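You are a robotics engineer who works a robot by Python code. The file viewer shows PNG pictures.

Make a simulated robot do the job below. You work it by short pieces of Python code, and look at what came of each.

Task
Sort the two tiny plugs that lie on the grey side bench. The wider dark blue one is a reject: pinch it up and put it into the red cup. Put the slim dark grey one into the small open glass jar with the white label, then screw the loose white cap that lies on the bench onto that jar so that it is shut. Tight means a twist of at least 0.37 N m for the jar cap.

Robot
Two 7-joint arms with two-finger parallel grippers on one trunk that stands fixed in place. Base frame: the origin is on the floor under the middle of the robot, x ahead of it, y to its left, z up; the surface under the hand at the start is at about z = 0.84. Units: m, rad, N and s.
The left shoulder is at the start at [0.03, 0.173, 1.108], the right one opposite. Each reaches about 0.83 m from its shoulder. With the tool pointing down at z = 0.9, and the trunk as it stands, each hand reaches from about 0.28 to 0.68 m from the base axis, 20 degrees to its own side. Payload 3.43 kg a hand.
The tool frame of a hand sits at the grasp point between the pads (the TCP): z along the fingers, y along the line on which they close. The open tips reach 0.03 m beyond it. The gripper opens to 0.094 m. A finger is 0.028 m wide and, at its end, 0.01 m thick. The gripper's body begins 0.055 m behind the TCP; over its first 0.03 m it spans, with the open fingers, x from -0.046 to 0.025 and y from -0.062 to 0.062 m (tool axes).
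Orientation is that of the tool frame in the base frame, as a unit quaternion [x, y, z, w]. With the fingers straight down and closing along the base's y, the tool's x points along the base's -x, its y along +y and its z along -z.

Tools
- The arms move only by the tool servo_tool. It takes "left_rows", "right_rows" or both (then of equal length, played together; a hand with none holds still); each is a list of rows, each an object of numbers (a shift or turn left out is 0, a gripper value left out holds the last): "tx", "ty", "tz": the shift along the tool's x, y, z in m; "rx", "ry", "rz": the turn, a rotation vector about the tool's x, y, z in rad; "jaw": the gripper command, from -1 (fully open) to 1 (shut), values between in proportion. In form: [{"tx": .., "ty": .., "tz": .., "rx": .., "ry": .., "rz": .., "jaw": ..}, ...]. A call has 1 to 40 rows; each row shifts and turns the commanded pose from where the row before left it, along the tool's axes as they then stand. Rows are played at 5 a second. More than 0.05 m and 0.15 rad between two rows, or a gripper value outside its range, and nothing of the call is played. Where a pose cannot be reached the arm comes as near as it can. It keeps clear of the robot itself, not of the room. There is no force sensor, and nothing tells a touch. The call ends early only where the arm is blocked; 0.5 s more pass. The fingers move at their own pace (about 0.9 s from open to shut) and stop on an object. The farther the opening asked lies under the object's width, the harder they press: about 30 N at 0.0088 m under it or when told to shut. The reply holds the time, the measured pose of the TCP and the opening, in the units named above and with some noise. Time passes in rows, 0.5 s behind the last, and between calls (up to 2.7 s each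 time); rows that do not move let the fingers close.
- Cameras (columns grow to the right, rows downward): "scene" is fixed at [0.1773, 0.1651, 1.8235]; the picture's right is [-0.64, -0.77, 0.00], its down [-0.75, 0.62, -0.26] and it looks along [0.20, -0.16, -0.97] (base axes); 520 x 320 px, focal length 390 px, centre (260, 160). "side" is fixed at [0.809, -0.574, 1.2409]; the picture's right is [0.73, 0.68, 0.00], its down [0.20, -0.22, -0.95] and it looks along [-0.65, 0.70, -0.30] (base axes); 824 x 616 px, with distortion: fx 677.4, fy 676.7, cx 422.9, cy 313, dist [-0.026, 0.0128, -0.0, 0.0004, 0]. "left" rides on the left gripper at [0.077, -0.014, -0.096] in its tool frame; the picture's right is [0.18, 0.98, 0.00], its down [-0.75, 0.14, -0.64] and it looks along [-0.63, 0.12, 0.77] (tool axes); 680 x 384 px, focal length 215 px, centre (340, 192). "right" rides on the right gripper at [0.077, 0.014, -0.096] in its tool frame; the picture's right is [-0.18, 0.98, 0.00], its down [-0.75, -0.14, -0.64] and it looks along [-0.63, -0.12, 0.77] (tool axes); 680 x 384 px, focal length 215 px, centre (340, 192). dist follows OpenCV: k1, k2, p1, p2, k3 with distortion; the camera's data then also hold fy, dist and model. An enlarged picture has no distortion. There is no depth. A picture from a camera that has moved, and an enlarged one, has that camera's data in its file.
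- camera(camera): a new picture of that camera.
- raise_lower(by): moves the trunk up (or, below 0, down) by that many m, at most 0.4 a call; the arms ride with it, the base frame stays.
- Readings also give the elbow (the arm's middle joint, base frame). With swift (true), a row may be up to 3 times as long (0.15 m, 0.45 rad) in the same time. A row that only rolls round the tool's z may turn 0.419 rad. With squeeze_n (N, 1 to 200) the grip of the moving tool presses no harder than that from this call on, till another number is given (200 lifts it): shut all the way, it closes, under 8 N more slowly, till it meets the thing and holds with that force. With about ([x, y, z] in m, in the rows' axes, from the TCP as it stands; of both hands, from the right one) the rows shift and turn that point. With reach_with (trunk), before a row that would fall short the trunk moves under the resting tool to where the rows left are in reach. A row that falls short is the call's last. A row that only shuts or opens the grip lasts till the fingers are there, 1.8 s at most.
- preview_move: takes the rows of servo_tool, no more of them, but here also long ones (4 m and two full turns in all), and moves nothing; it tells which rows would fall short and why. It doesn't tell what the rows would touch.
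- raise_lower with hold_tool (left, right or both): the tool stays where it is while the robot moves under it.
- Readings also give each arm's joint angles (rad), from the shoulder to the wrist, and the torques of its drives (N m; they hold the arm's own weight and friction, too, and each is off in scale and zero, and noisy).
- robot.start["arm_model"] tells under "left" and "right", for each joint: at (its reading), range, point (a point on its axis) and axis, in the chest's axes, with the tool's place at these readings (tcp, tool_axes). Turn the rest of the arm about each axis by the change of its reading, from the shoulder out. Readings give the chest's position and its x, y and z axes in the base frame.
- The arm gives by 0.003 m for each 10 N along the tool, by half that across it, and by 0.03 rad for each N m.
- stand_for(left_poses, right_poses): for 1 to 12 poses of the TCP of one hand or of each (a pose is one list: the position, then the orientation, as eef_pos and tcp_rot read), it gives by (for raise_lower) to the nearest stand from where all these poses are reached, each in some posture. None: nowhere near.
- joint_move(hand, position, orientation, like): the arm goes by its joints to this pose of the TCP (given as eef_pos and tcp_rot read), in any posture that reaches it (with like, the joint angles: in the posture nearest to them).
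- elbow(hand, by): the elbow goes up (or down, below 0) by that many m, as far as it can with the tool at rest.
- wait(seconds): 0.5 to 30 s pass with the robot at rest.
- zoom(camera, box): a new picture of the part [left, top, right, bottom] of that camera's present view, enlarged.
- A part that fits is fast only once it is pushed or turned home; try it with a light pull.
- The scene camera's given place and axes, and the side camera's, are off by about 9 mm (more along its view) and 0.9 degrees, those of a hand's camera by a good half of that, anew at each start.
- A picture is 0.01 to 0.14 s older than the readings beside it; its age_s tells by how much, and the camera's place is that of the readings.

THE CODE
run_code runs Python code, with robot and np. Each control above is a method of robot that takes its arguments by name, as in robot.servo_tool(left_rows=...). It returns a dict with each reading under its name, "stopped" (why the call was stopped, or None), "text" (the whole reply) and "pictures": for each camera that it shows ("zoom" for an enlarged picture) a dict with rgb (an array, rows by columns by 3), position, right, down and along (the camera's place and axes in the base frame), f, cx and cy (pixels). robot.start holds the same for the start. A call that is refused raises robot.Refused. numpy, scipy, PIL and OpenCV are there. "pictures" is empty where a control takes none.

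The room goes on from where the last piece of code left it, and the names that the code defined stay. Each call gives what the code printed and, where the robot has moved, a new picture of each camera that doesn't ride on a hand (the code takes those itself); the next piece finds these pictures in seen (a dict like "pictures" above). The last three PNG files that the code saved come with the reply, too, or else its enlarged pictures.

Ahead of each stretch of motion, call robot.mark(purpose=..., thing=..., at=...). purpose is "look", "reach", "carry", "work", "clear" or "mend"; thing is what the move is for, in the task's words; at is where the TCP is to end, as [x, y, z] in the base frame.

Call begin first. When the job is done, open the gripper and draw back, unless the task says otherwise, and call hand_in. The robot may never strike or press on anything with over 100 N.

Request:
begin()

```text
The code runs in /workdir/runs/start0.
time: 0.0
left_eef_pos: [0.3736, 0.3302, 1.1714]
left_tcp_rot: [-0.001, 1.0, 0.001, 0.0]
left_finger_gap: 0.0941
left_joint angles: [0.145, 0.04, -0.016, 1.698, -0.353, 1.358, -0.093]
left_joint torques: [-2.75, -8.3, 1.71, -4.61, -0.05, 0.03, -0.01]
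left_elbow: [0.0752, 0.2919, 1.4061]
right_eef_pos: [0.4514, -0.0819, 1.2632]
right_tcp_rot: [0.0, 1.0, 0.0, 0.0]
right_finger_gap: 0.0941
right_joint angles: [-0.445, 0.452, 0.028, 1.129, -0.326, 1.717, 0.449]
right_joint torques: [-5.45, -10.81, 1.9, -5.55, 0.06, -0.07, -0.01]
right_elbow: [0.1848, -0.1974, 1.3904]
trunk travel left (down, up): [-0.225, 0.185]
chest position: [-0.0003, -0.0004, 1.1078]
chest axes: [[1.0, 0.0, 0.0], [0.0, 1.0, 0.0], [0.0, 0.0, 1.0]]
at 0 s; pictures: scene, side
```

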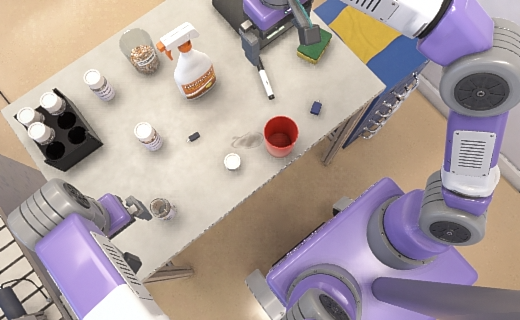

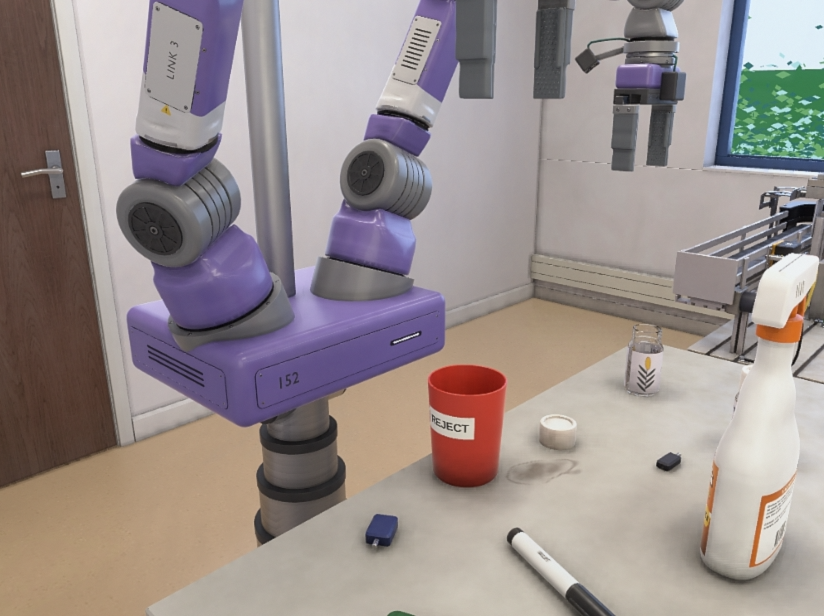

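```python
import numpy as np
from PIL import Image
print(robot.start.keys())
for k,v in robot.start['pictures'].items():
    print(k,{a:b for a,b in v.items() if a!='rgb'})
print(robot.start['arm_model'])
z=robot.zoom(camera='scene',box=[130,90,350,230]); Image.fromarray(z['pictures']['zoom']['rgb']).save('a.png')
print({a:b for a,b in z['pictures']['zoom'].items() if a!='rgb'}, z['pictures']['zoom']['rgb'].shape)
z=robot.zoom(camera='side',box=[520,300,760,480]); Image.fromarray(z['pictures']['zoom']['rgb']).save('b.png')
z=robot.zoom(camera='side',box=[330,350,590,560]); Image.fromarray(z['pictures']['zoom']['rgb']).save('c.png')
```

```text
dict_keys(['stopped', 'text', 'time', 'left_eef_pos', 'left_tcp_rot', 'left_finger_gap', 'left_joint angles', 'left_joint torques', 'left_elbow', 'right_eef_pos', 'right_tcp_rot', 'right_finger_gap', 'right_joint angles', 'right_joint torques', 'right_elbow', 'trunk travel left (down, up)', 'chest position', 'chest axes', 'pictures', 'arm_model'])
scene {'position': array([0.1773, 0.1651, 1.8235]), 'right': array([-0.6368, -0.771 ,  0.    ]), 'down': array([-0.7452,  0.6155, -0.2566]), 'along': array([ 0.1979, -0.1634, -0.9665]), 'f': 390.2, 'cx': 260.0, 'cy': 160.0, 'age_s': 0.109}
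right {'position': array([ 0.3751, -0.0682,  1.3603]), 'right': array([0.1856, 0.9827, 0.    ]), 'down': array([ 0.7538, -0.1423,  0.6416]), 'along': array([ 0.6304, -0.1191, -0.7671]), 'f': 215.3, 'cx': 340.0, 'cy': 192.0, 'age_s': 0.02}
left {'position': array([0.296 , 0.3155, 1.2675]), 'right': array([-1.850e-01,  9.827e-01,  1.000e-04]), 'down': array([0.7534, 0.1418, 0.6421]), 'along': array([ 0.631 ,  0.1189, -0.7666]), 'f': 215.3, 'cx': 340.0, 'cy': 192.0, 'age_s': 0.028}
side {'position': array([ 0.809 , -0.574 ,  1.2409]), 'right': array([0.7317, 0.6816, 0.    ]), 'down': array([ 0.2049, -0.22  , -0.9537]), 'along': array([-0.6501,  0.6978, -0.3007]), 'f': 677.4, 'cx': 422.9, 'cy': 313.0, 'fy': 676.7, 'dist': array([-0.026 ,  0.0128, -0.    ,  0.0004,  0.    ]), 'model': 'radial', 'age_s': 0.054}
{'left': {'at': [0.14539, 0.04032, -0.01501, 1.69873, -0.35308, 1.35787, -0.09285], 'range': [[-2.25147, 2.25147], [-1.46608, 2.05949], [-2.56563, 2.56563], [0.03491, 2.56563], [-2.86234, 2.86234], [-2.00713, 2.00713], [-3.00197, 3.00197]], 'point': [[0.03, 0.1192, -0.1485], [0.03, 0.1734, 0.0], [0.0339, 0.2071, 0.0906], [0.0779, 0.2905, 0.2987], [0.1764, 0.312, 0.3111], [0.3734, 0.3303, 0.2684], [0.3734, 0.3303, 0.1984]], 'axis': [[0.0, 0.3429, 0.9394], [-0.1449, 0.9295, -0.3393], [-0.0399, -0.3481, -0.9366], [-0.1597, 0.9275, -0.3379], [-0.9732, -0.0906, 0.2113], [-0.0927, 0.9957, 0.0], [0.0, 0.0, 1.0]], 'slides': [False, False, False, False, False, False, False], 'tcp': [0.3734, 0.3303, 0.0634], 'tool_axes': [[-1.0, 0.0, 0.0], [0.0, 1.0, 0.0], [0.0, 0.0, -1.0]]}, 'right': {'at': [-0.44488, 0.45117, 0.02793, 1.1294, -0.32603, 1.71758, 0.44855], 'range': [[-2.25147, 2.25147], [-1.46608, 2.05949], [-2.56563, 2.56563], [0.03491, 2.56563], [-2.86234, 2.86234], [-2.00713,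 2.00713], [-3.00197, 3.00197]], 'point': [[0.03, -0.1192, -0.1485], [0.03, -0.1734, 0.0], [0.0681, -0.1862, 0.088], [0.1853, -0.197, 0.2838], [0.2707, -0.1686, 0.331], [0.4511, -0.0818, 0.3606], [0.4511, -0.0818, 0.2906]], 'axis': [[0.0, 0.3429, -0.9394], [-0.4304, 0.8479, 0.3095], [0.3936, -0.1323, 0.9097], [-0.4528, 0.8333, 0.3171], [0.8915, 0.4288, 0.1463], [-0.4335, 0.9012, 0.0002], [0.0, 0.0003, -1.0]], 'slides': [False, False, False, False, False, False, False], 'tcp': [0.4511, -0.0818, 0.1556], 'tool_axes': [[-1.0, 0.0003, 0.0], [0.0003, 1.0, 0.0003], [0.0, 0.0003, -1.0]]}}
{'position': array([0.1773, 0.1651, 1.8235]), 'right': array([-0.6368, -0.771 ,  0.    ]), 'down': array([-0.7452,  0.6155, -0.2566]), 'along': array([ 0.1979, -0.1634, -0.9665]), 'f': 892.0, 'cx': 305.7, 'cy': 160.0, 'age_s': 0.109} (320, 520, 3)
at 0 s; pictures: a.png, b.png, c.png
```

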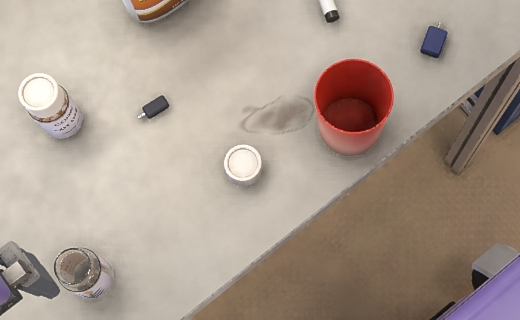

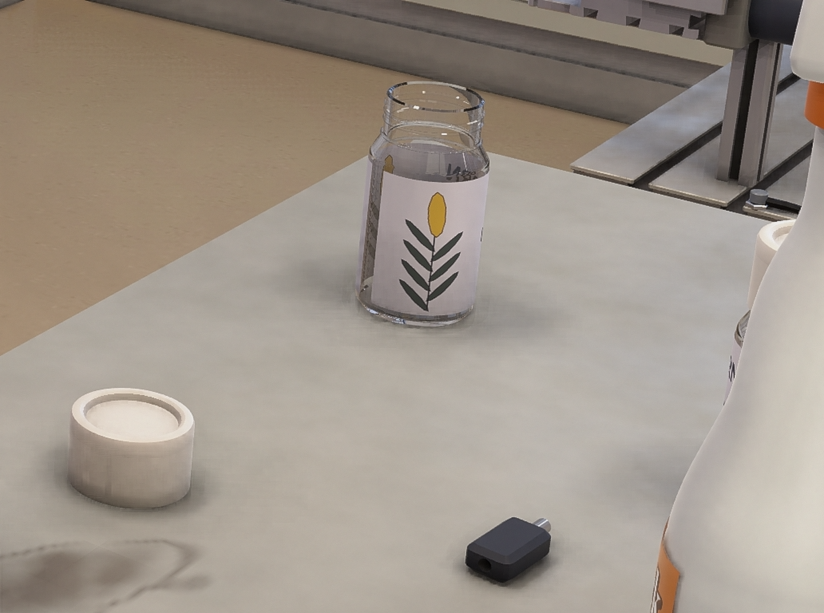

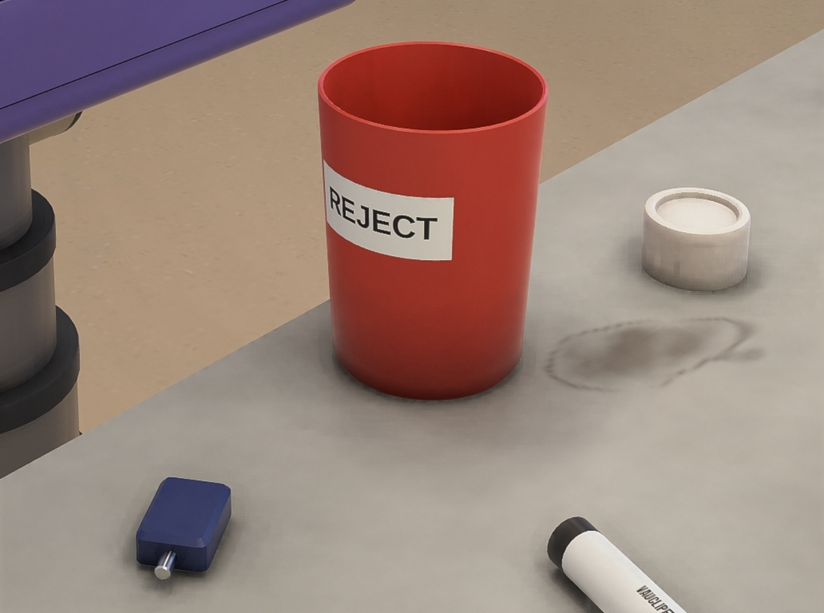

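```python
import cv2
from scipy.spatial.transform import Rotation as R
P={}
def save(p,name): Image.fromarray(p['rgb']).save(name)
def cam(c,name=None,up=1):
    p=robot.camera(camera=c)['pictures'][c]
    if name:
        im=Image.fromarray(p['rgb'])
        if up!=1: im=im.resize((int(im.width*up),int(im.height*up)),Image.LANCZOS)
        im.save(name)
    return p
def zoom(c,box,name=None):
    p=robot.zoom(camera=c,box=box)['pictures']['zoom']
    if name: save(p,name)
    return p
def ray(p,u,v):
    if 'dist' in p and p['dist'] is not None and np.any(p['dist']):
        K=np.array([[p['f'],0,p['cx']],[0,p.get('fy',p['f']),p['cy']],[0,0,1]])
        x,y=cv2.undistortPoints(np.array([[[u,v]]],float),K,np.array(p['dist']))[0,0]
    else:
        x=(u-p['cx'])/p['f']; y=(v-p['cy'])/p.get('fy',p['f'])
    d=p['right']*x+p['down']*y+p['along']
    return np.array(p['position']),d/np.linalg.norm(d)
def onz(p,u,v,z):
    o,d=ray(p,u,v); return o+d*(z-o[2])/d[2]
def proj(p,X):
    X=np.array(X,float)-p['position']; z=X@p['along']
    return np.stack([p['cx']+p['f']*(X@p['right'])/z, p['cy']+p.get('fy',p['f'])*(X@p['down'])/z],-1)
def tri(*rs):
    A=np.zeros((3,3));b=np.zeros(3)
    for o,d in rs:
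        M=np.eye(3)-np.outer(d,d);A+=M;b+=M@o
    X=np.linalg.solve(A,b)
    return X,[round(float(np.linalg.norm(np.cross(X-o,d))),4) for o,d in rs]
np.set_printoptions(precision=4,suppress=True)
P['L0']=cam('left','a.png',1.5);P['R0']=cam('right','b.png',1.5)
P['S0']=cam('scene','c.png',2)
```

```text
at 0 s; pictures: a.png, b.png, c.png
```

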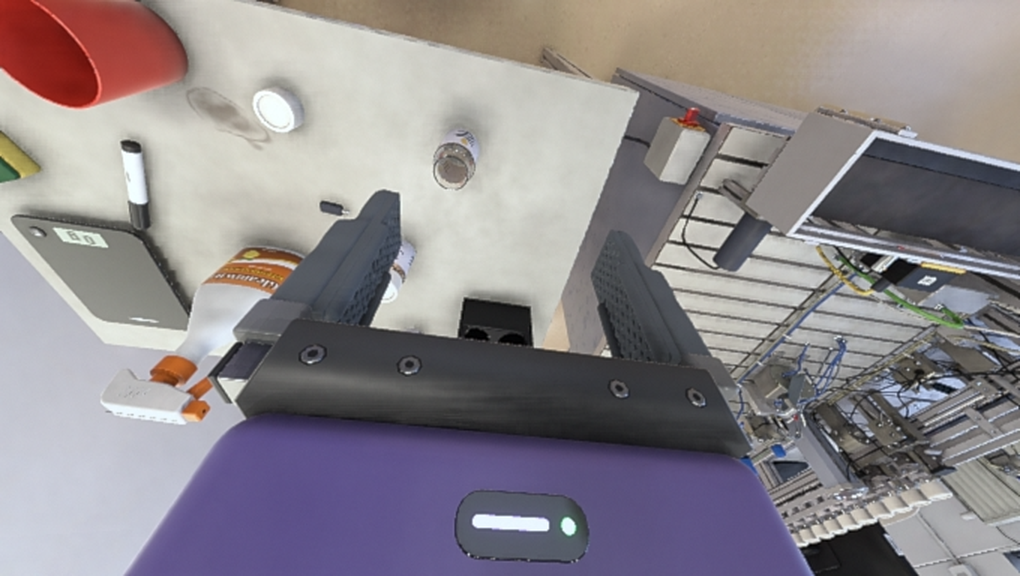

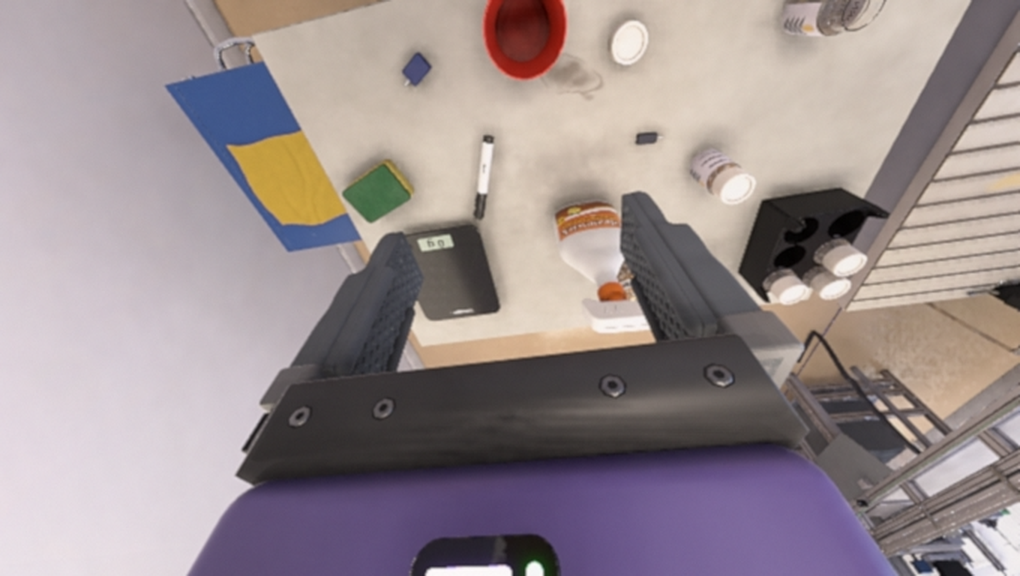

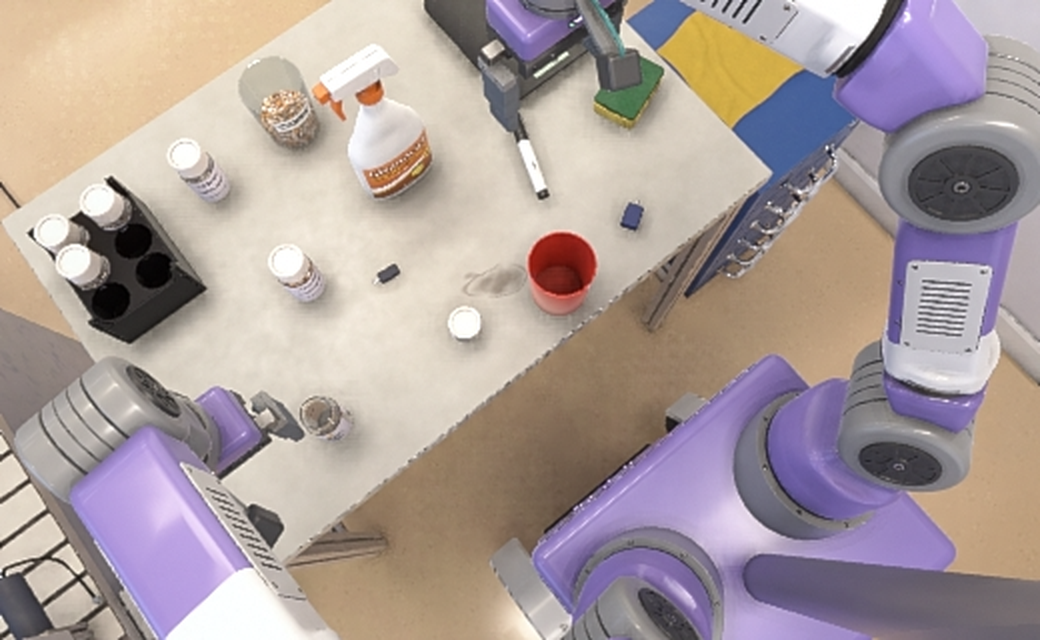

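```python
def zc(c,u,v,w,name=None):
    W,H={'scene':(520,320),'side':(824,616),'left':(680,384),'right':(680,384)}[c]
    h=w*H/W
    l=min(max(u-w/2,0),W-w); t=min(max(v-h/2,0),H-h)
    return zoom(c,[int(round(l)),int(round(t)),int(round(l+w)),int(round(t+h))],name)
def sheet(ps,name,cols=2):
    hs=max(p['rgb'].shape[0] for p in ps); ws=max(p['rgb'].shape[1] for p in ps)
    rows=(len(ps)+cols-1)//cols
    im=np.zeros((hs*rows,ws*cols,3),np.uint8)
    for i,p in enumerate(ps):
        a=p['rgb']; im[(i//cols)*hs:(i//cols)*hs+a.shape[0],(i%cols)*ws:(i%cols)*ws+a.shape[1]]=a
    Image.fromarray(im).save(name)
P['s_blue']=zc('scene',316,107,86);P['s_grey']=zc('scene',193,137,86);P['s_cap']=zc('scene',232,162,86);P['s_jar']=zc('scene',162,208,86)
sheet([P[k] for k in ['s_blue','s_grey','s_cap','s_jar']],'a.png')
P['d_blue']=zc('side',381,530,137);P['d_grey']=zc('side',668,461,137);P['d_cap']=zc('side',558,430,137);P['d_jar']=zc('side',645,360,137)
sheet([P[k] for k in ['d_blue','d_grey','d_cap','d_jar']],'b.png')
P['r_blue']=zc('right',278,46,113);P['r_grey']=zc('right',431,92,113);P['r_cap']=zc('right',420,30,113);P['l_jar']=zc('left',304,105,113);P['l_cap']=zc('left',185,72,113);P['l_grey']=zc('left',222,138,113)
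sheet([P[k] for k in ['r_blue','r_grey','r_cap','l_jar','l_cap','l_grey']],'c.png')
for k in P: print(k,P[k]['rgb'].shape,P[k]['f'],P[k]['cx'],P[k]['cy'])
```

```text
L0 (384, 680, 3) 215.3 340.0 192.0
R0 (384, 680, 3) 215.3 340.0 192.0
S0 (320, 520, 3) 390.2 260.0 160.0
s_blue (320, 520, 3) 2359.5 -78.6 480.5
s_grey (320, 520, 3) 2359.5 665.1 299.1
s_cap (320, 520, 3) 2359.5 429.3 147.9
s_jar (320, 520, 3) 2359.5 852.6 -130.2
d_blue (613, 824, 3) 4028.4 662.5 -989.6
d_grey (613, 824, 3) 4025.4 -1051.2 -578.2
d_cap (613, 824, 3) 4044.9 -396.9 -394.7
d_jar (613, 824, 3) 4014.0 -908.4 26.4
r_blue (384, 680, 3) 1291.8 712.0 1068.0
r_grey (384, 680, 3) 1284.3 -202.8 788.5
r_cap (384, 680, 3) 1291.8 -140.0 1152.0
l_jar (384, 680, 3) 1291.8 556.0 714.0
l_cap (384, 680, 3) 1284.3 1264.6 907.8
l_grey (384, 680, 3) 1291.8 1048.0 516.0
at 0 s; pictures: a.png, b.png, c.png
```

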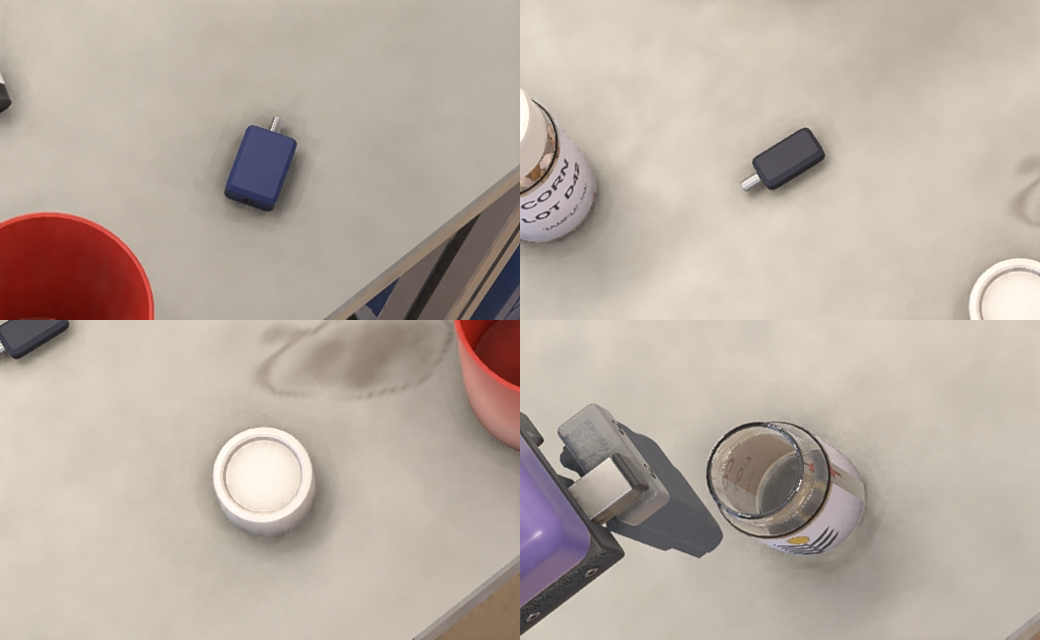

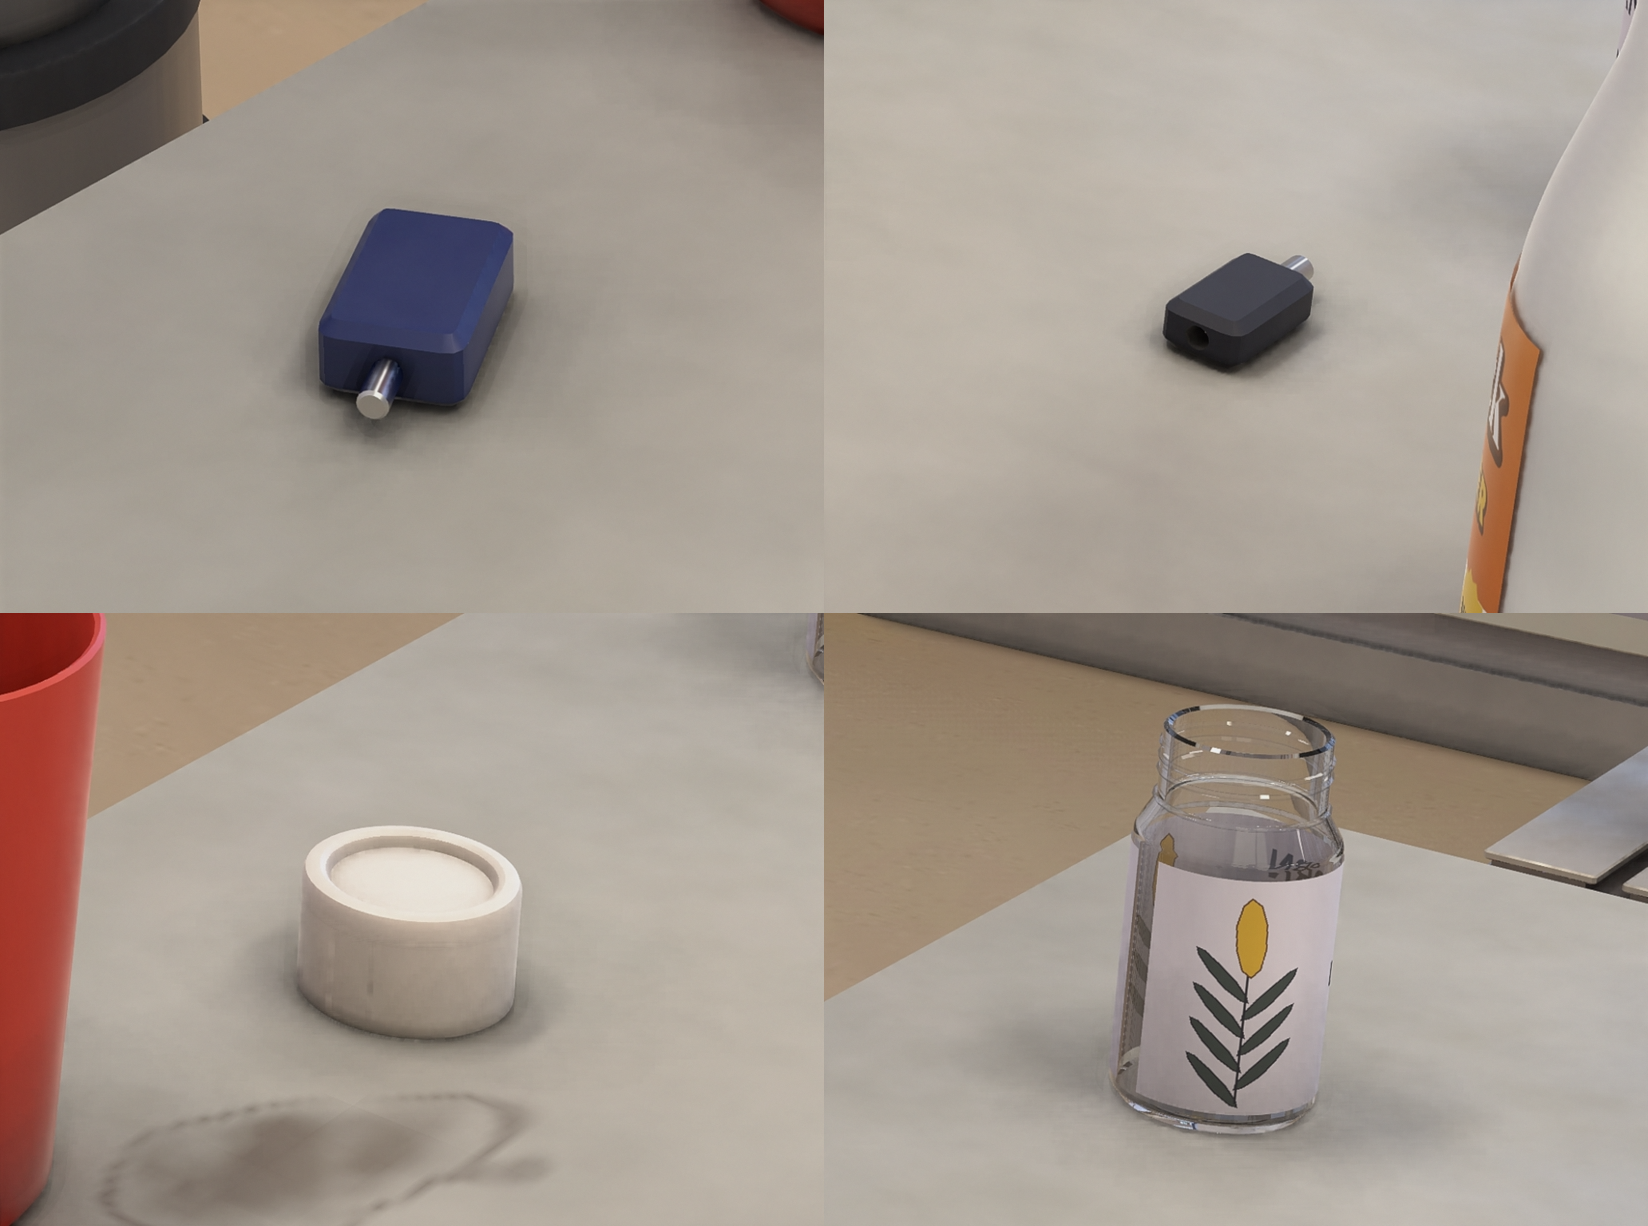

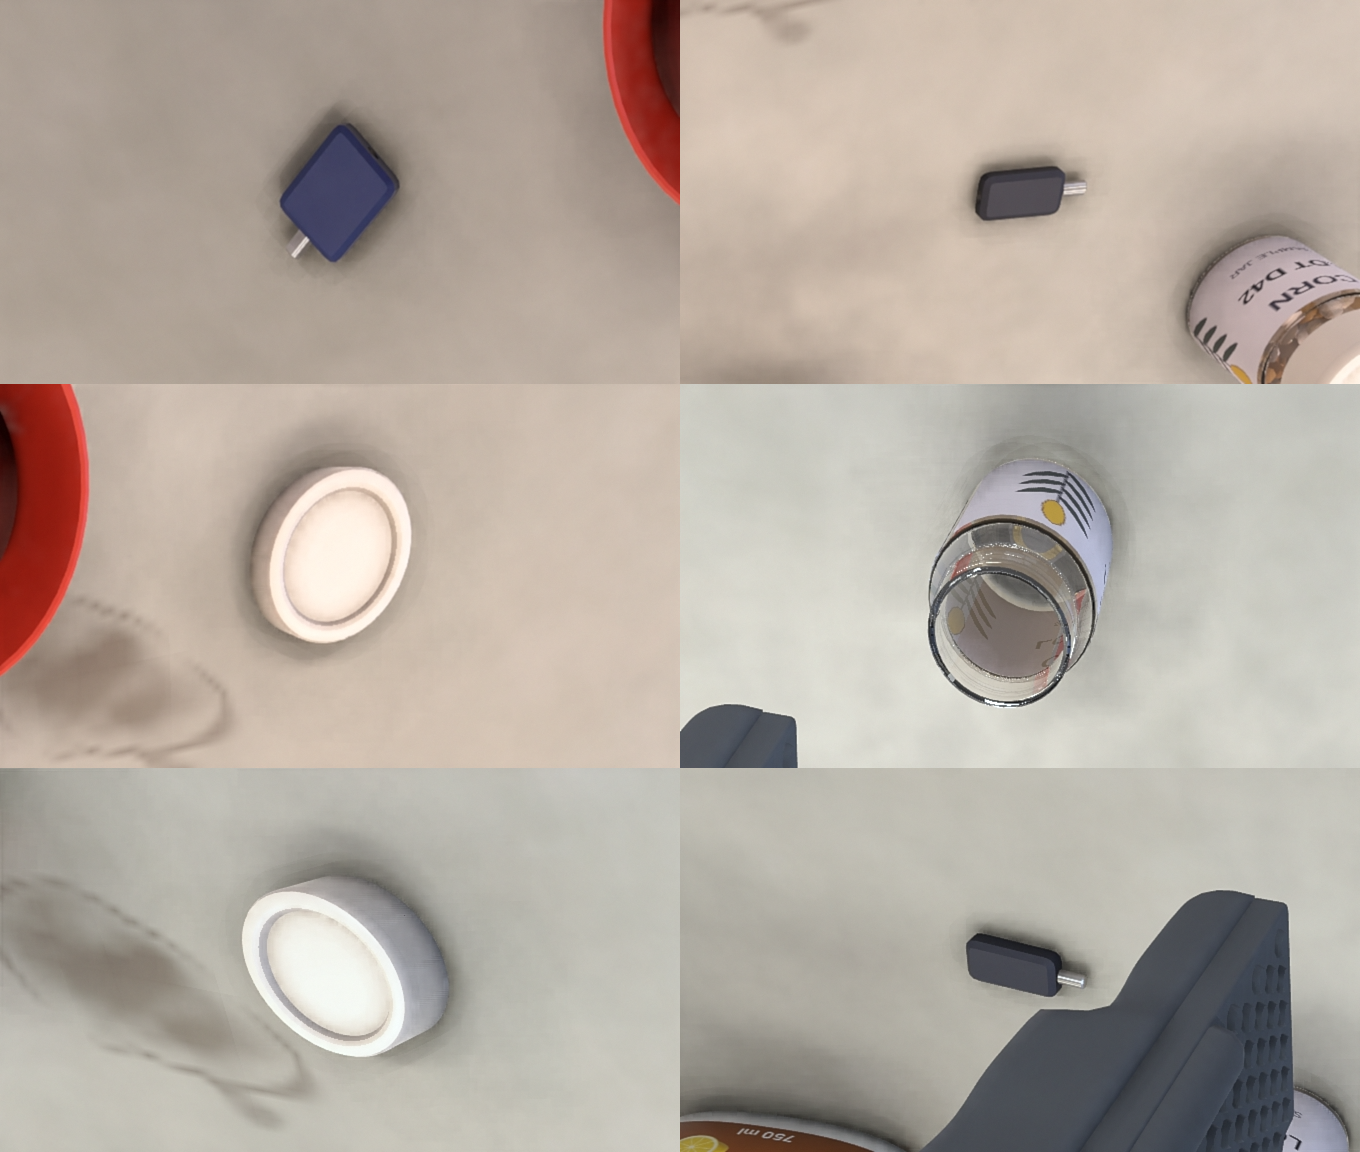

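```python
P['s_cup']=zc('scene',281,135,86);P['s_c1']=zc('scene',384,88,86);P['s_c2']=zc('scene',140,280,86);P['s_c3']=zc('scene',20,108,86)
P['s_rf']=zc('scene',262,50,120);P['s_corn']=zc('scene',148,135,86)
sheet([P[k] for k in ['s_cup','s_c1','s_c2','s_c3','s_rf','s_corn']],'a.png')
P['d_cup']=zc('side',467,425,200);P['d_c1']=zc('side',160,590,137);P['d_lf']=zc('side',640,130,137);P['d_rf']=zc('side',515,60,160)
sheet([P[k] for k in ['d_cup','d_c1','d_lf','d_rf']],'b.png')
P['r_cup']=zc('right',350,30,113);P['r_c1']=zc('right',170,30,113);P['r_corn']=zc('right',485,120,113);P['l_c2']=zc('left',424,62,113);P['r_mark']=zc('right',323,118,130);P['l_mark']=zc('left',90,122,130)
sheet([P[k] for k in ['r_cup','r_c1','r_corn','l_c2','r_mark','l_mark']],'c.png')
```

```text
at 0 s; pictures: a.png, b.png, c.png
```

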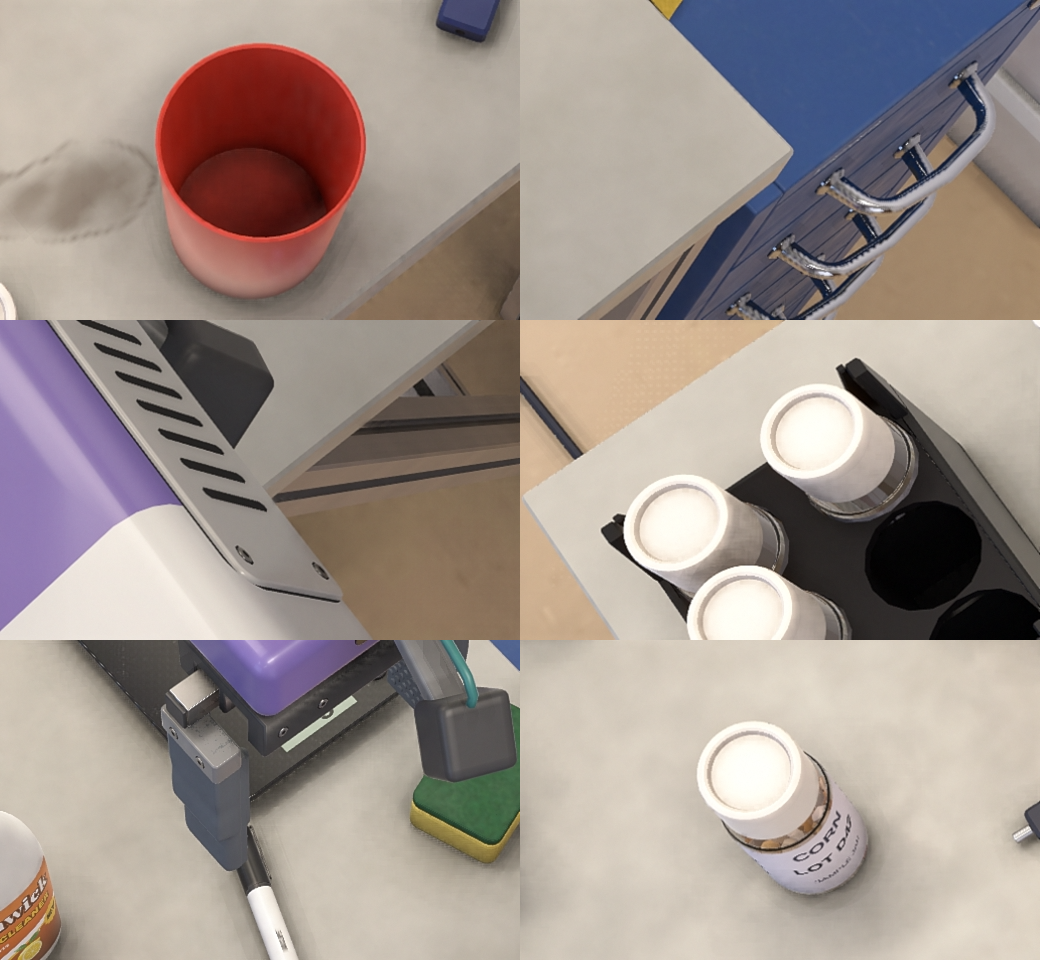

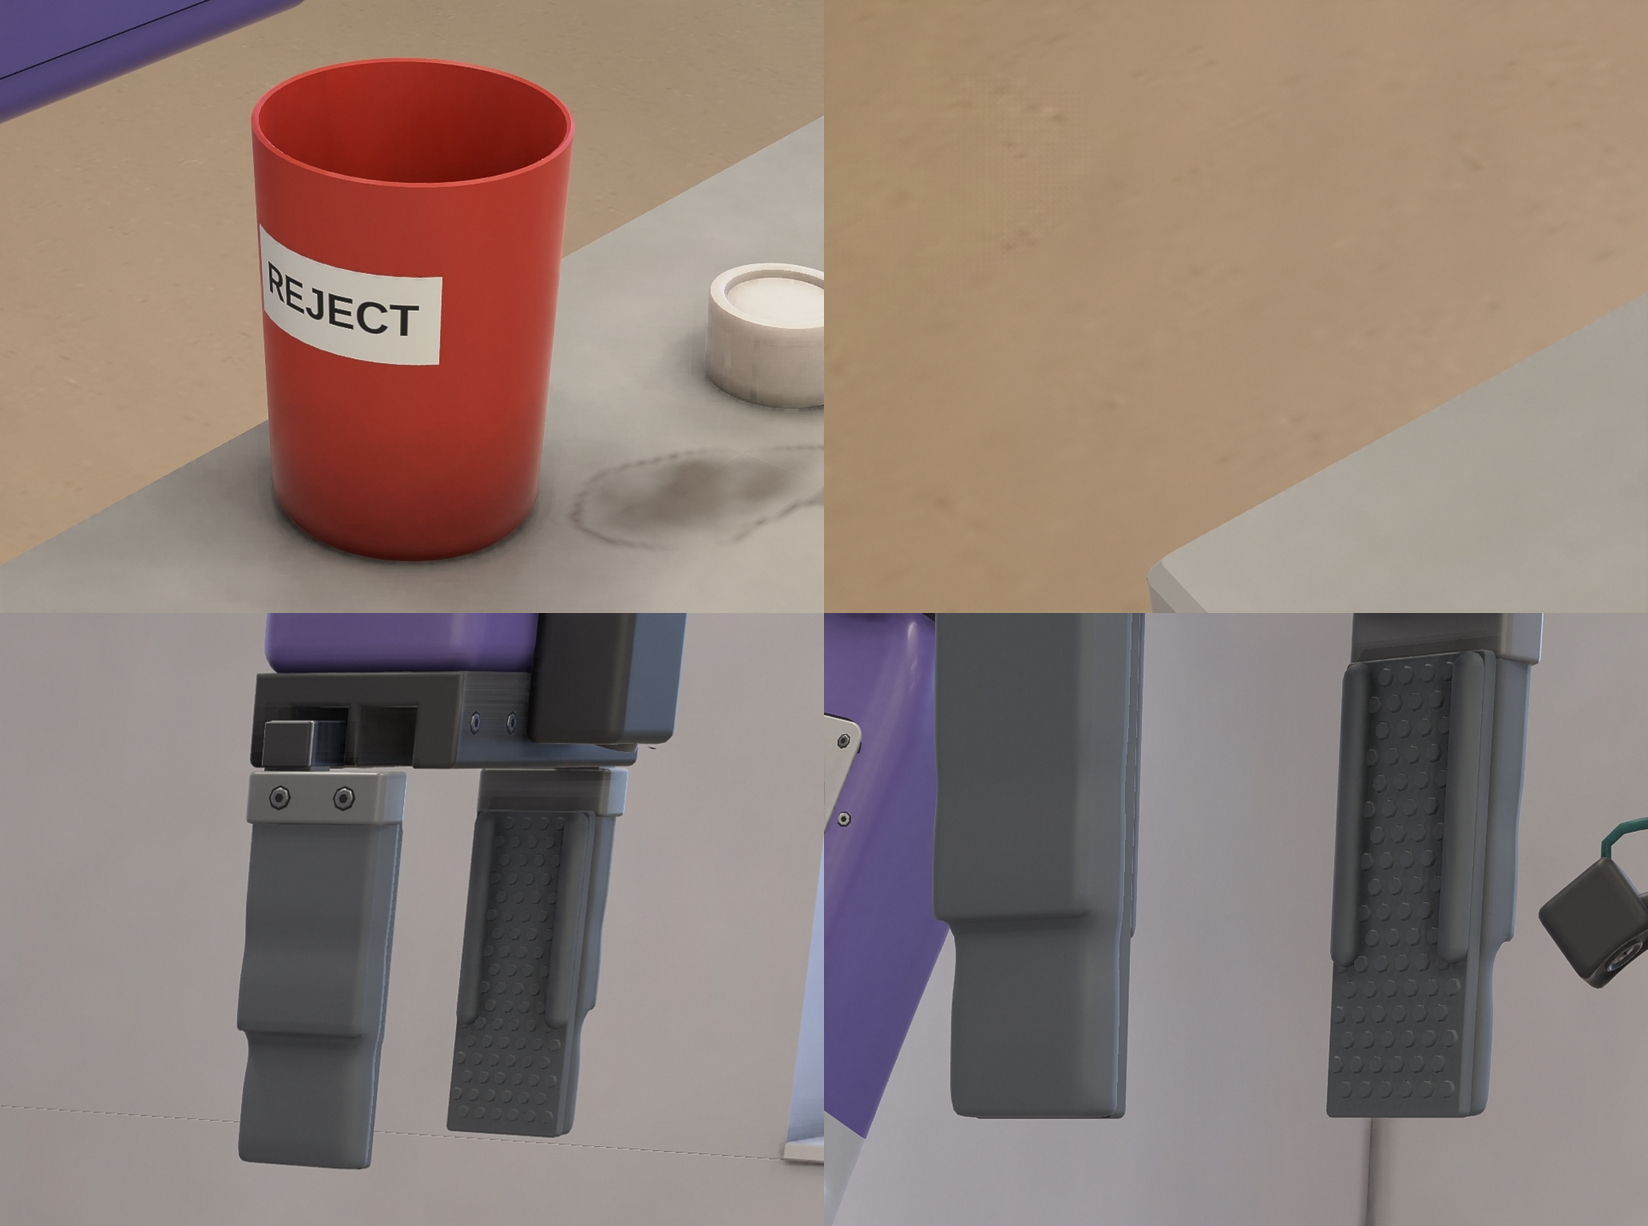

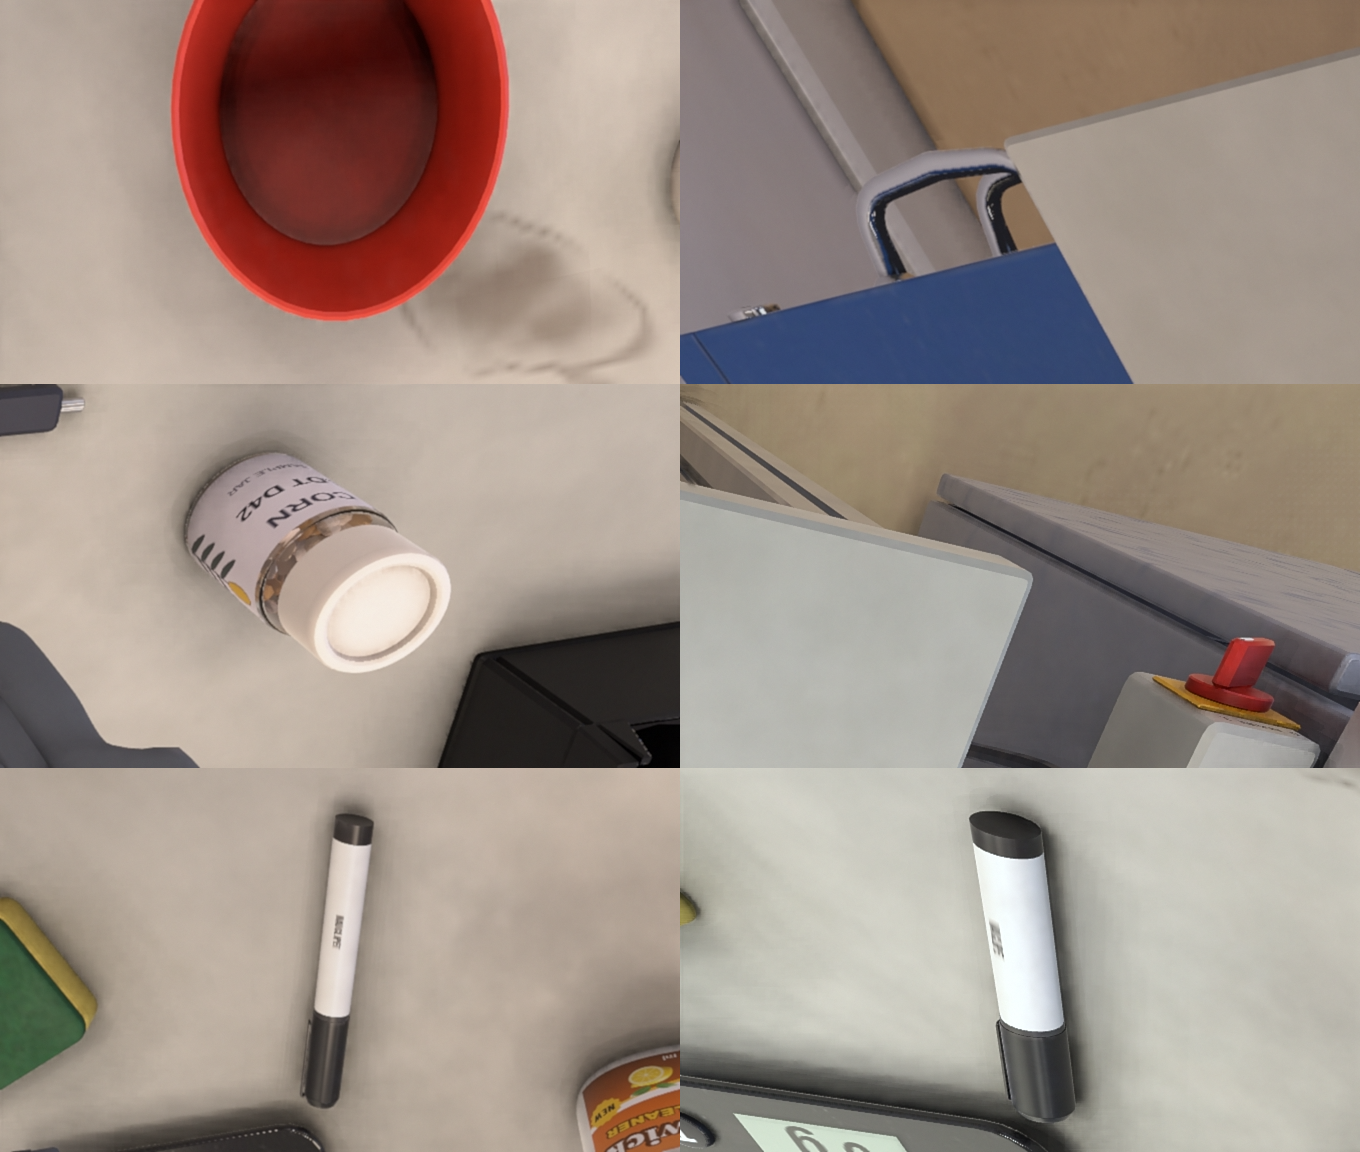

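```python
P['r_f1']=zc('right',262,178,113);P['r_f2']=zc('right',430,150,113);P['l_f1']=zc('left',255,150,113);P['l_f2']=zc('left',410,178,113)
P['r_body']=zc('right',230,270,200);P['r_body2']=zc('right',450,255,200)
def drawpts(p,pts,col=(0,255,0)):
    a=p['rgb'].copy()
    for X in pts:
        u,v=proj(p,X)
        if abs(u)<5000 and abs(v)<5000: cv2.drawMarker(a,(int(round(u)),int(round(v))),col,cv2.MARKER_CROSS,9,1)
    q=dict(p);q['rgb']=a;return q
st=robot.start
def toolpts(r,h,pts):
    return [np.array(r[h+'_eef_pos'])+R.from_quat(r[h+'_tcp_rot']).apply(x) for x in pts]
tips=[[sx*0.014,sy*0.047,0.03] for sx in(1,-1) for sy in (1,-1)]
sheet([drawpts(P[k],toolpts(st,'right' if k[0]=='r' else 'left',tips)) for k in ['r_f1','r_f2','l_f1','l_f2']],'a.png')
sheet([drawpts(P['d_lf'],toolpts(st,'left',tips)),drawpts(P['d_rf'],toolpts(st,'right',tips)),drawpts(P['s_rf'],toolpts(st,'right',tips)),drawpts(P['s_jar'],toolpts(st,'left',tips))],'b.png')
```

```text
at 0 s; pictures: a.png, b.png
```

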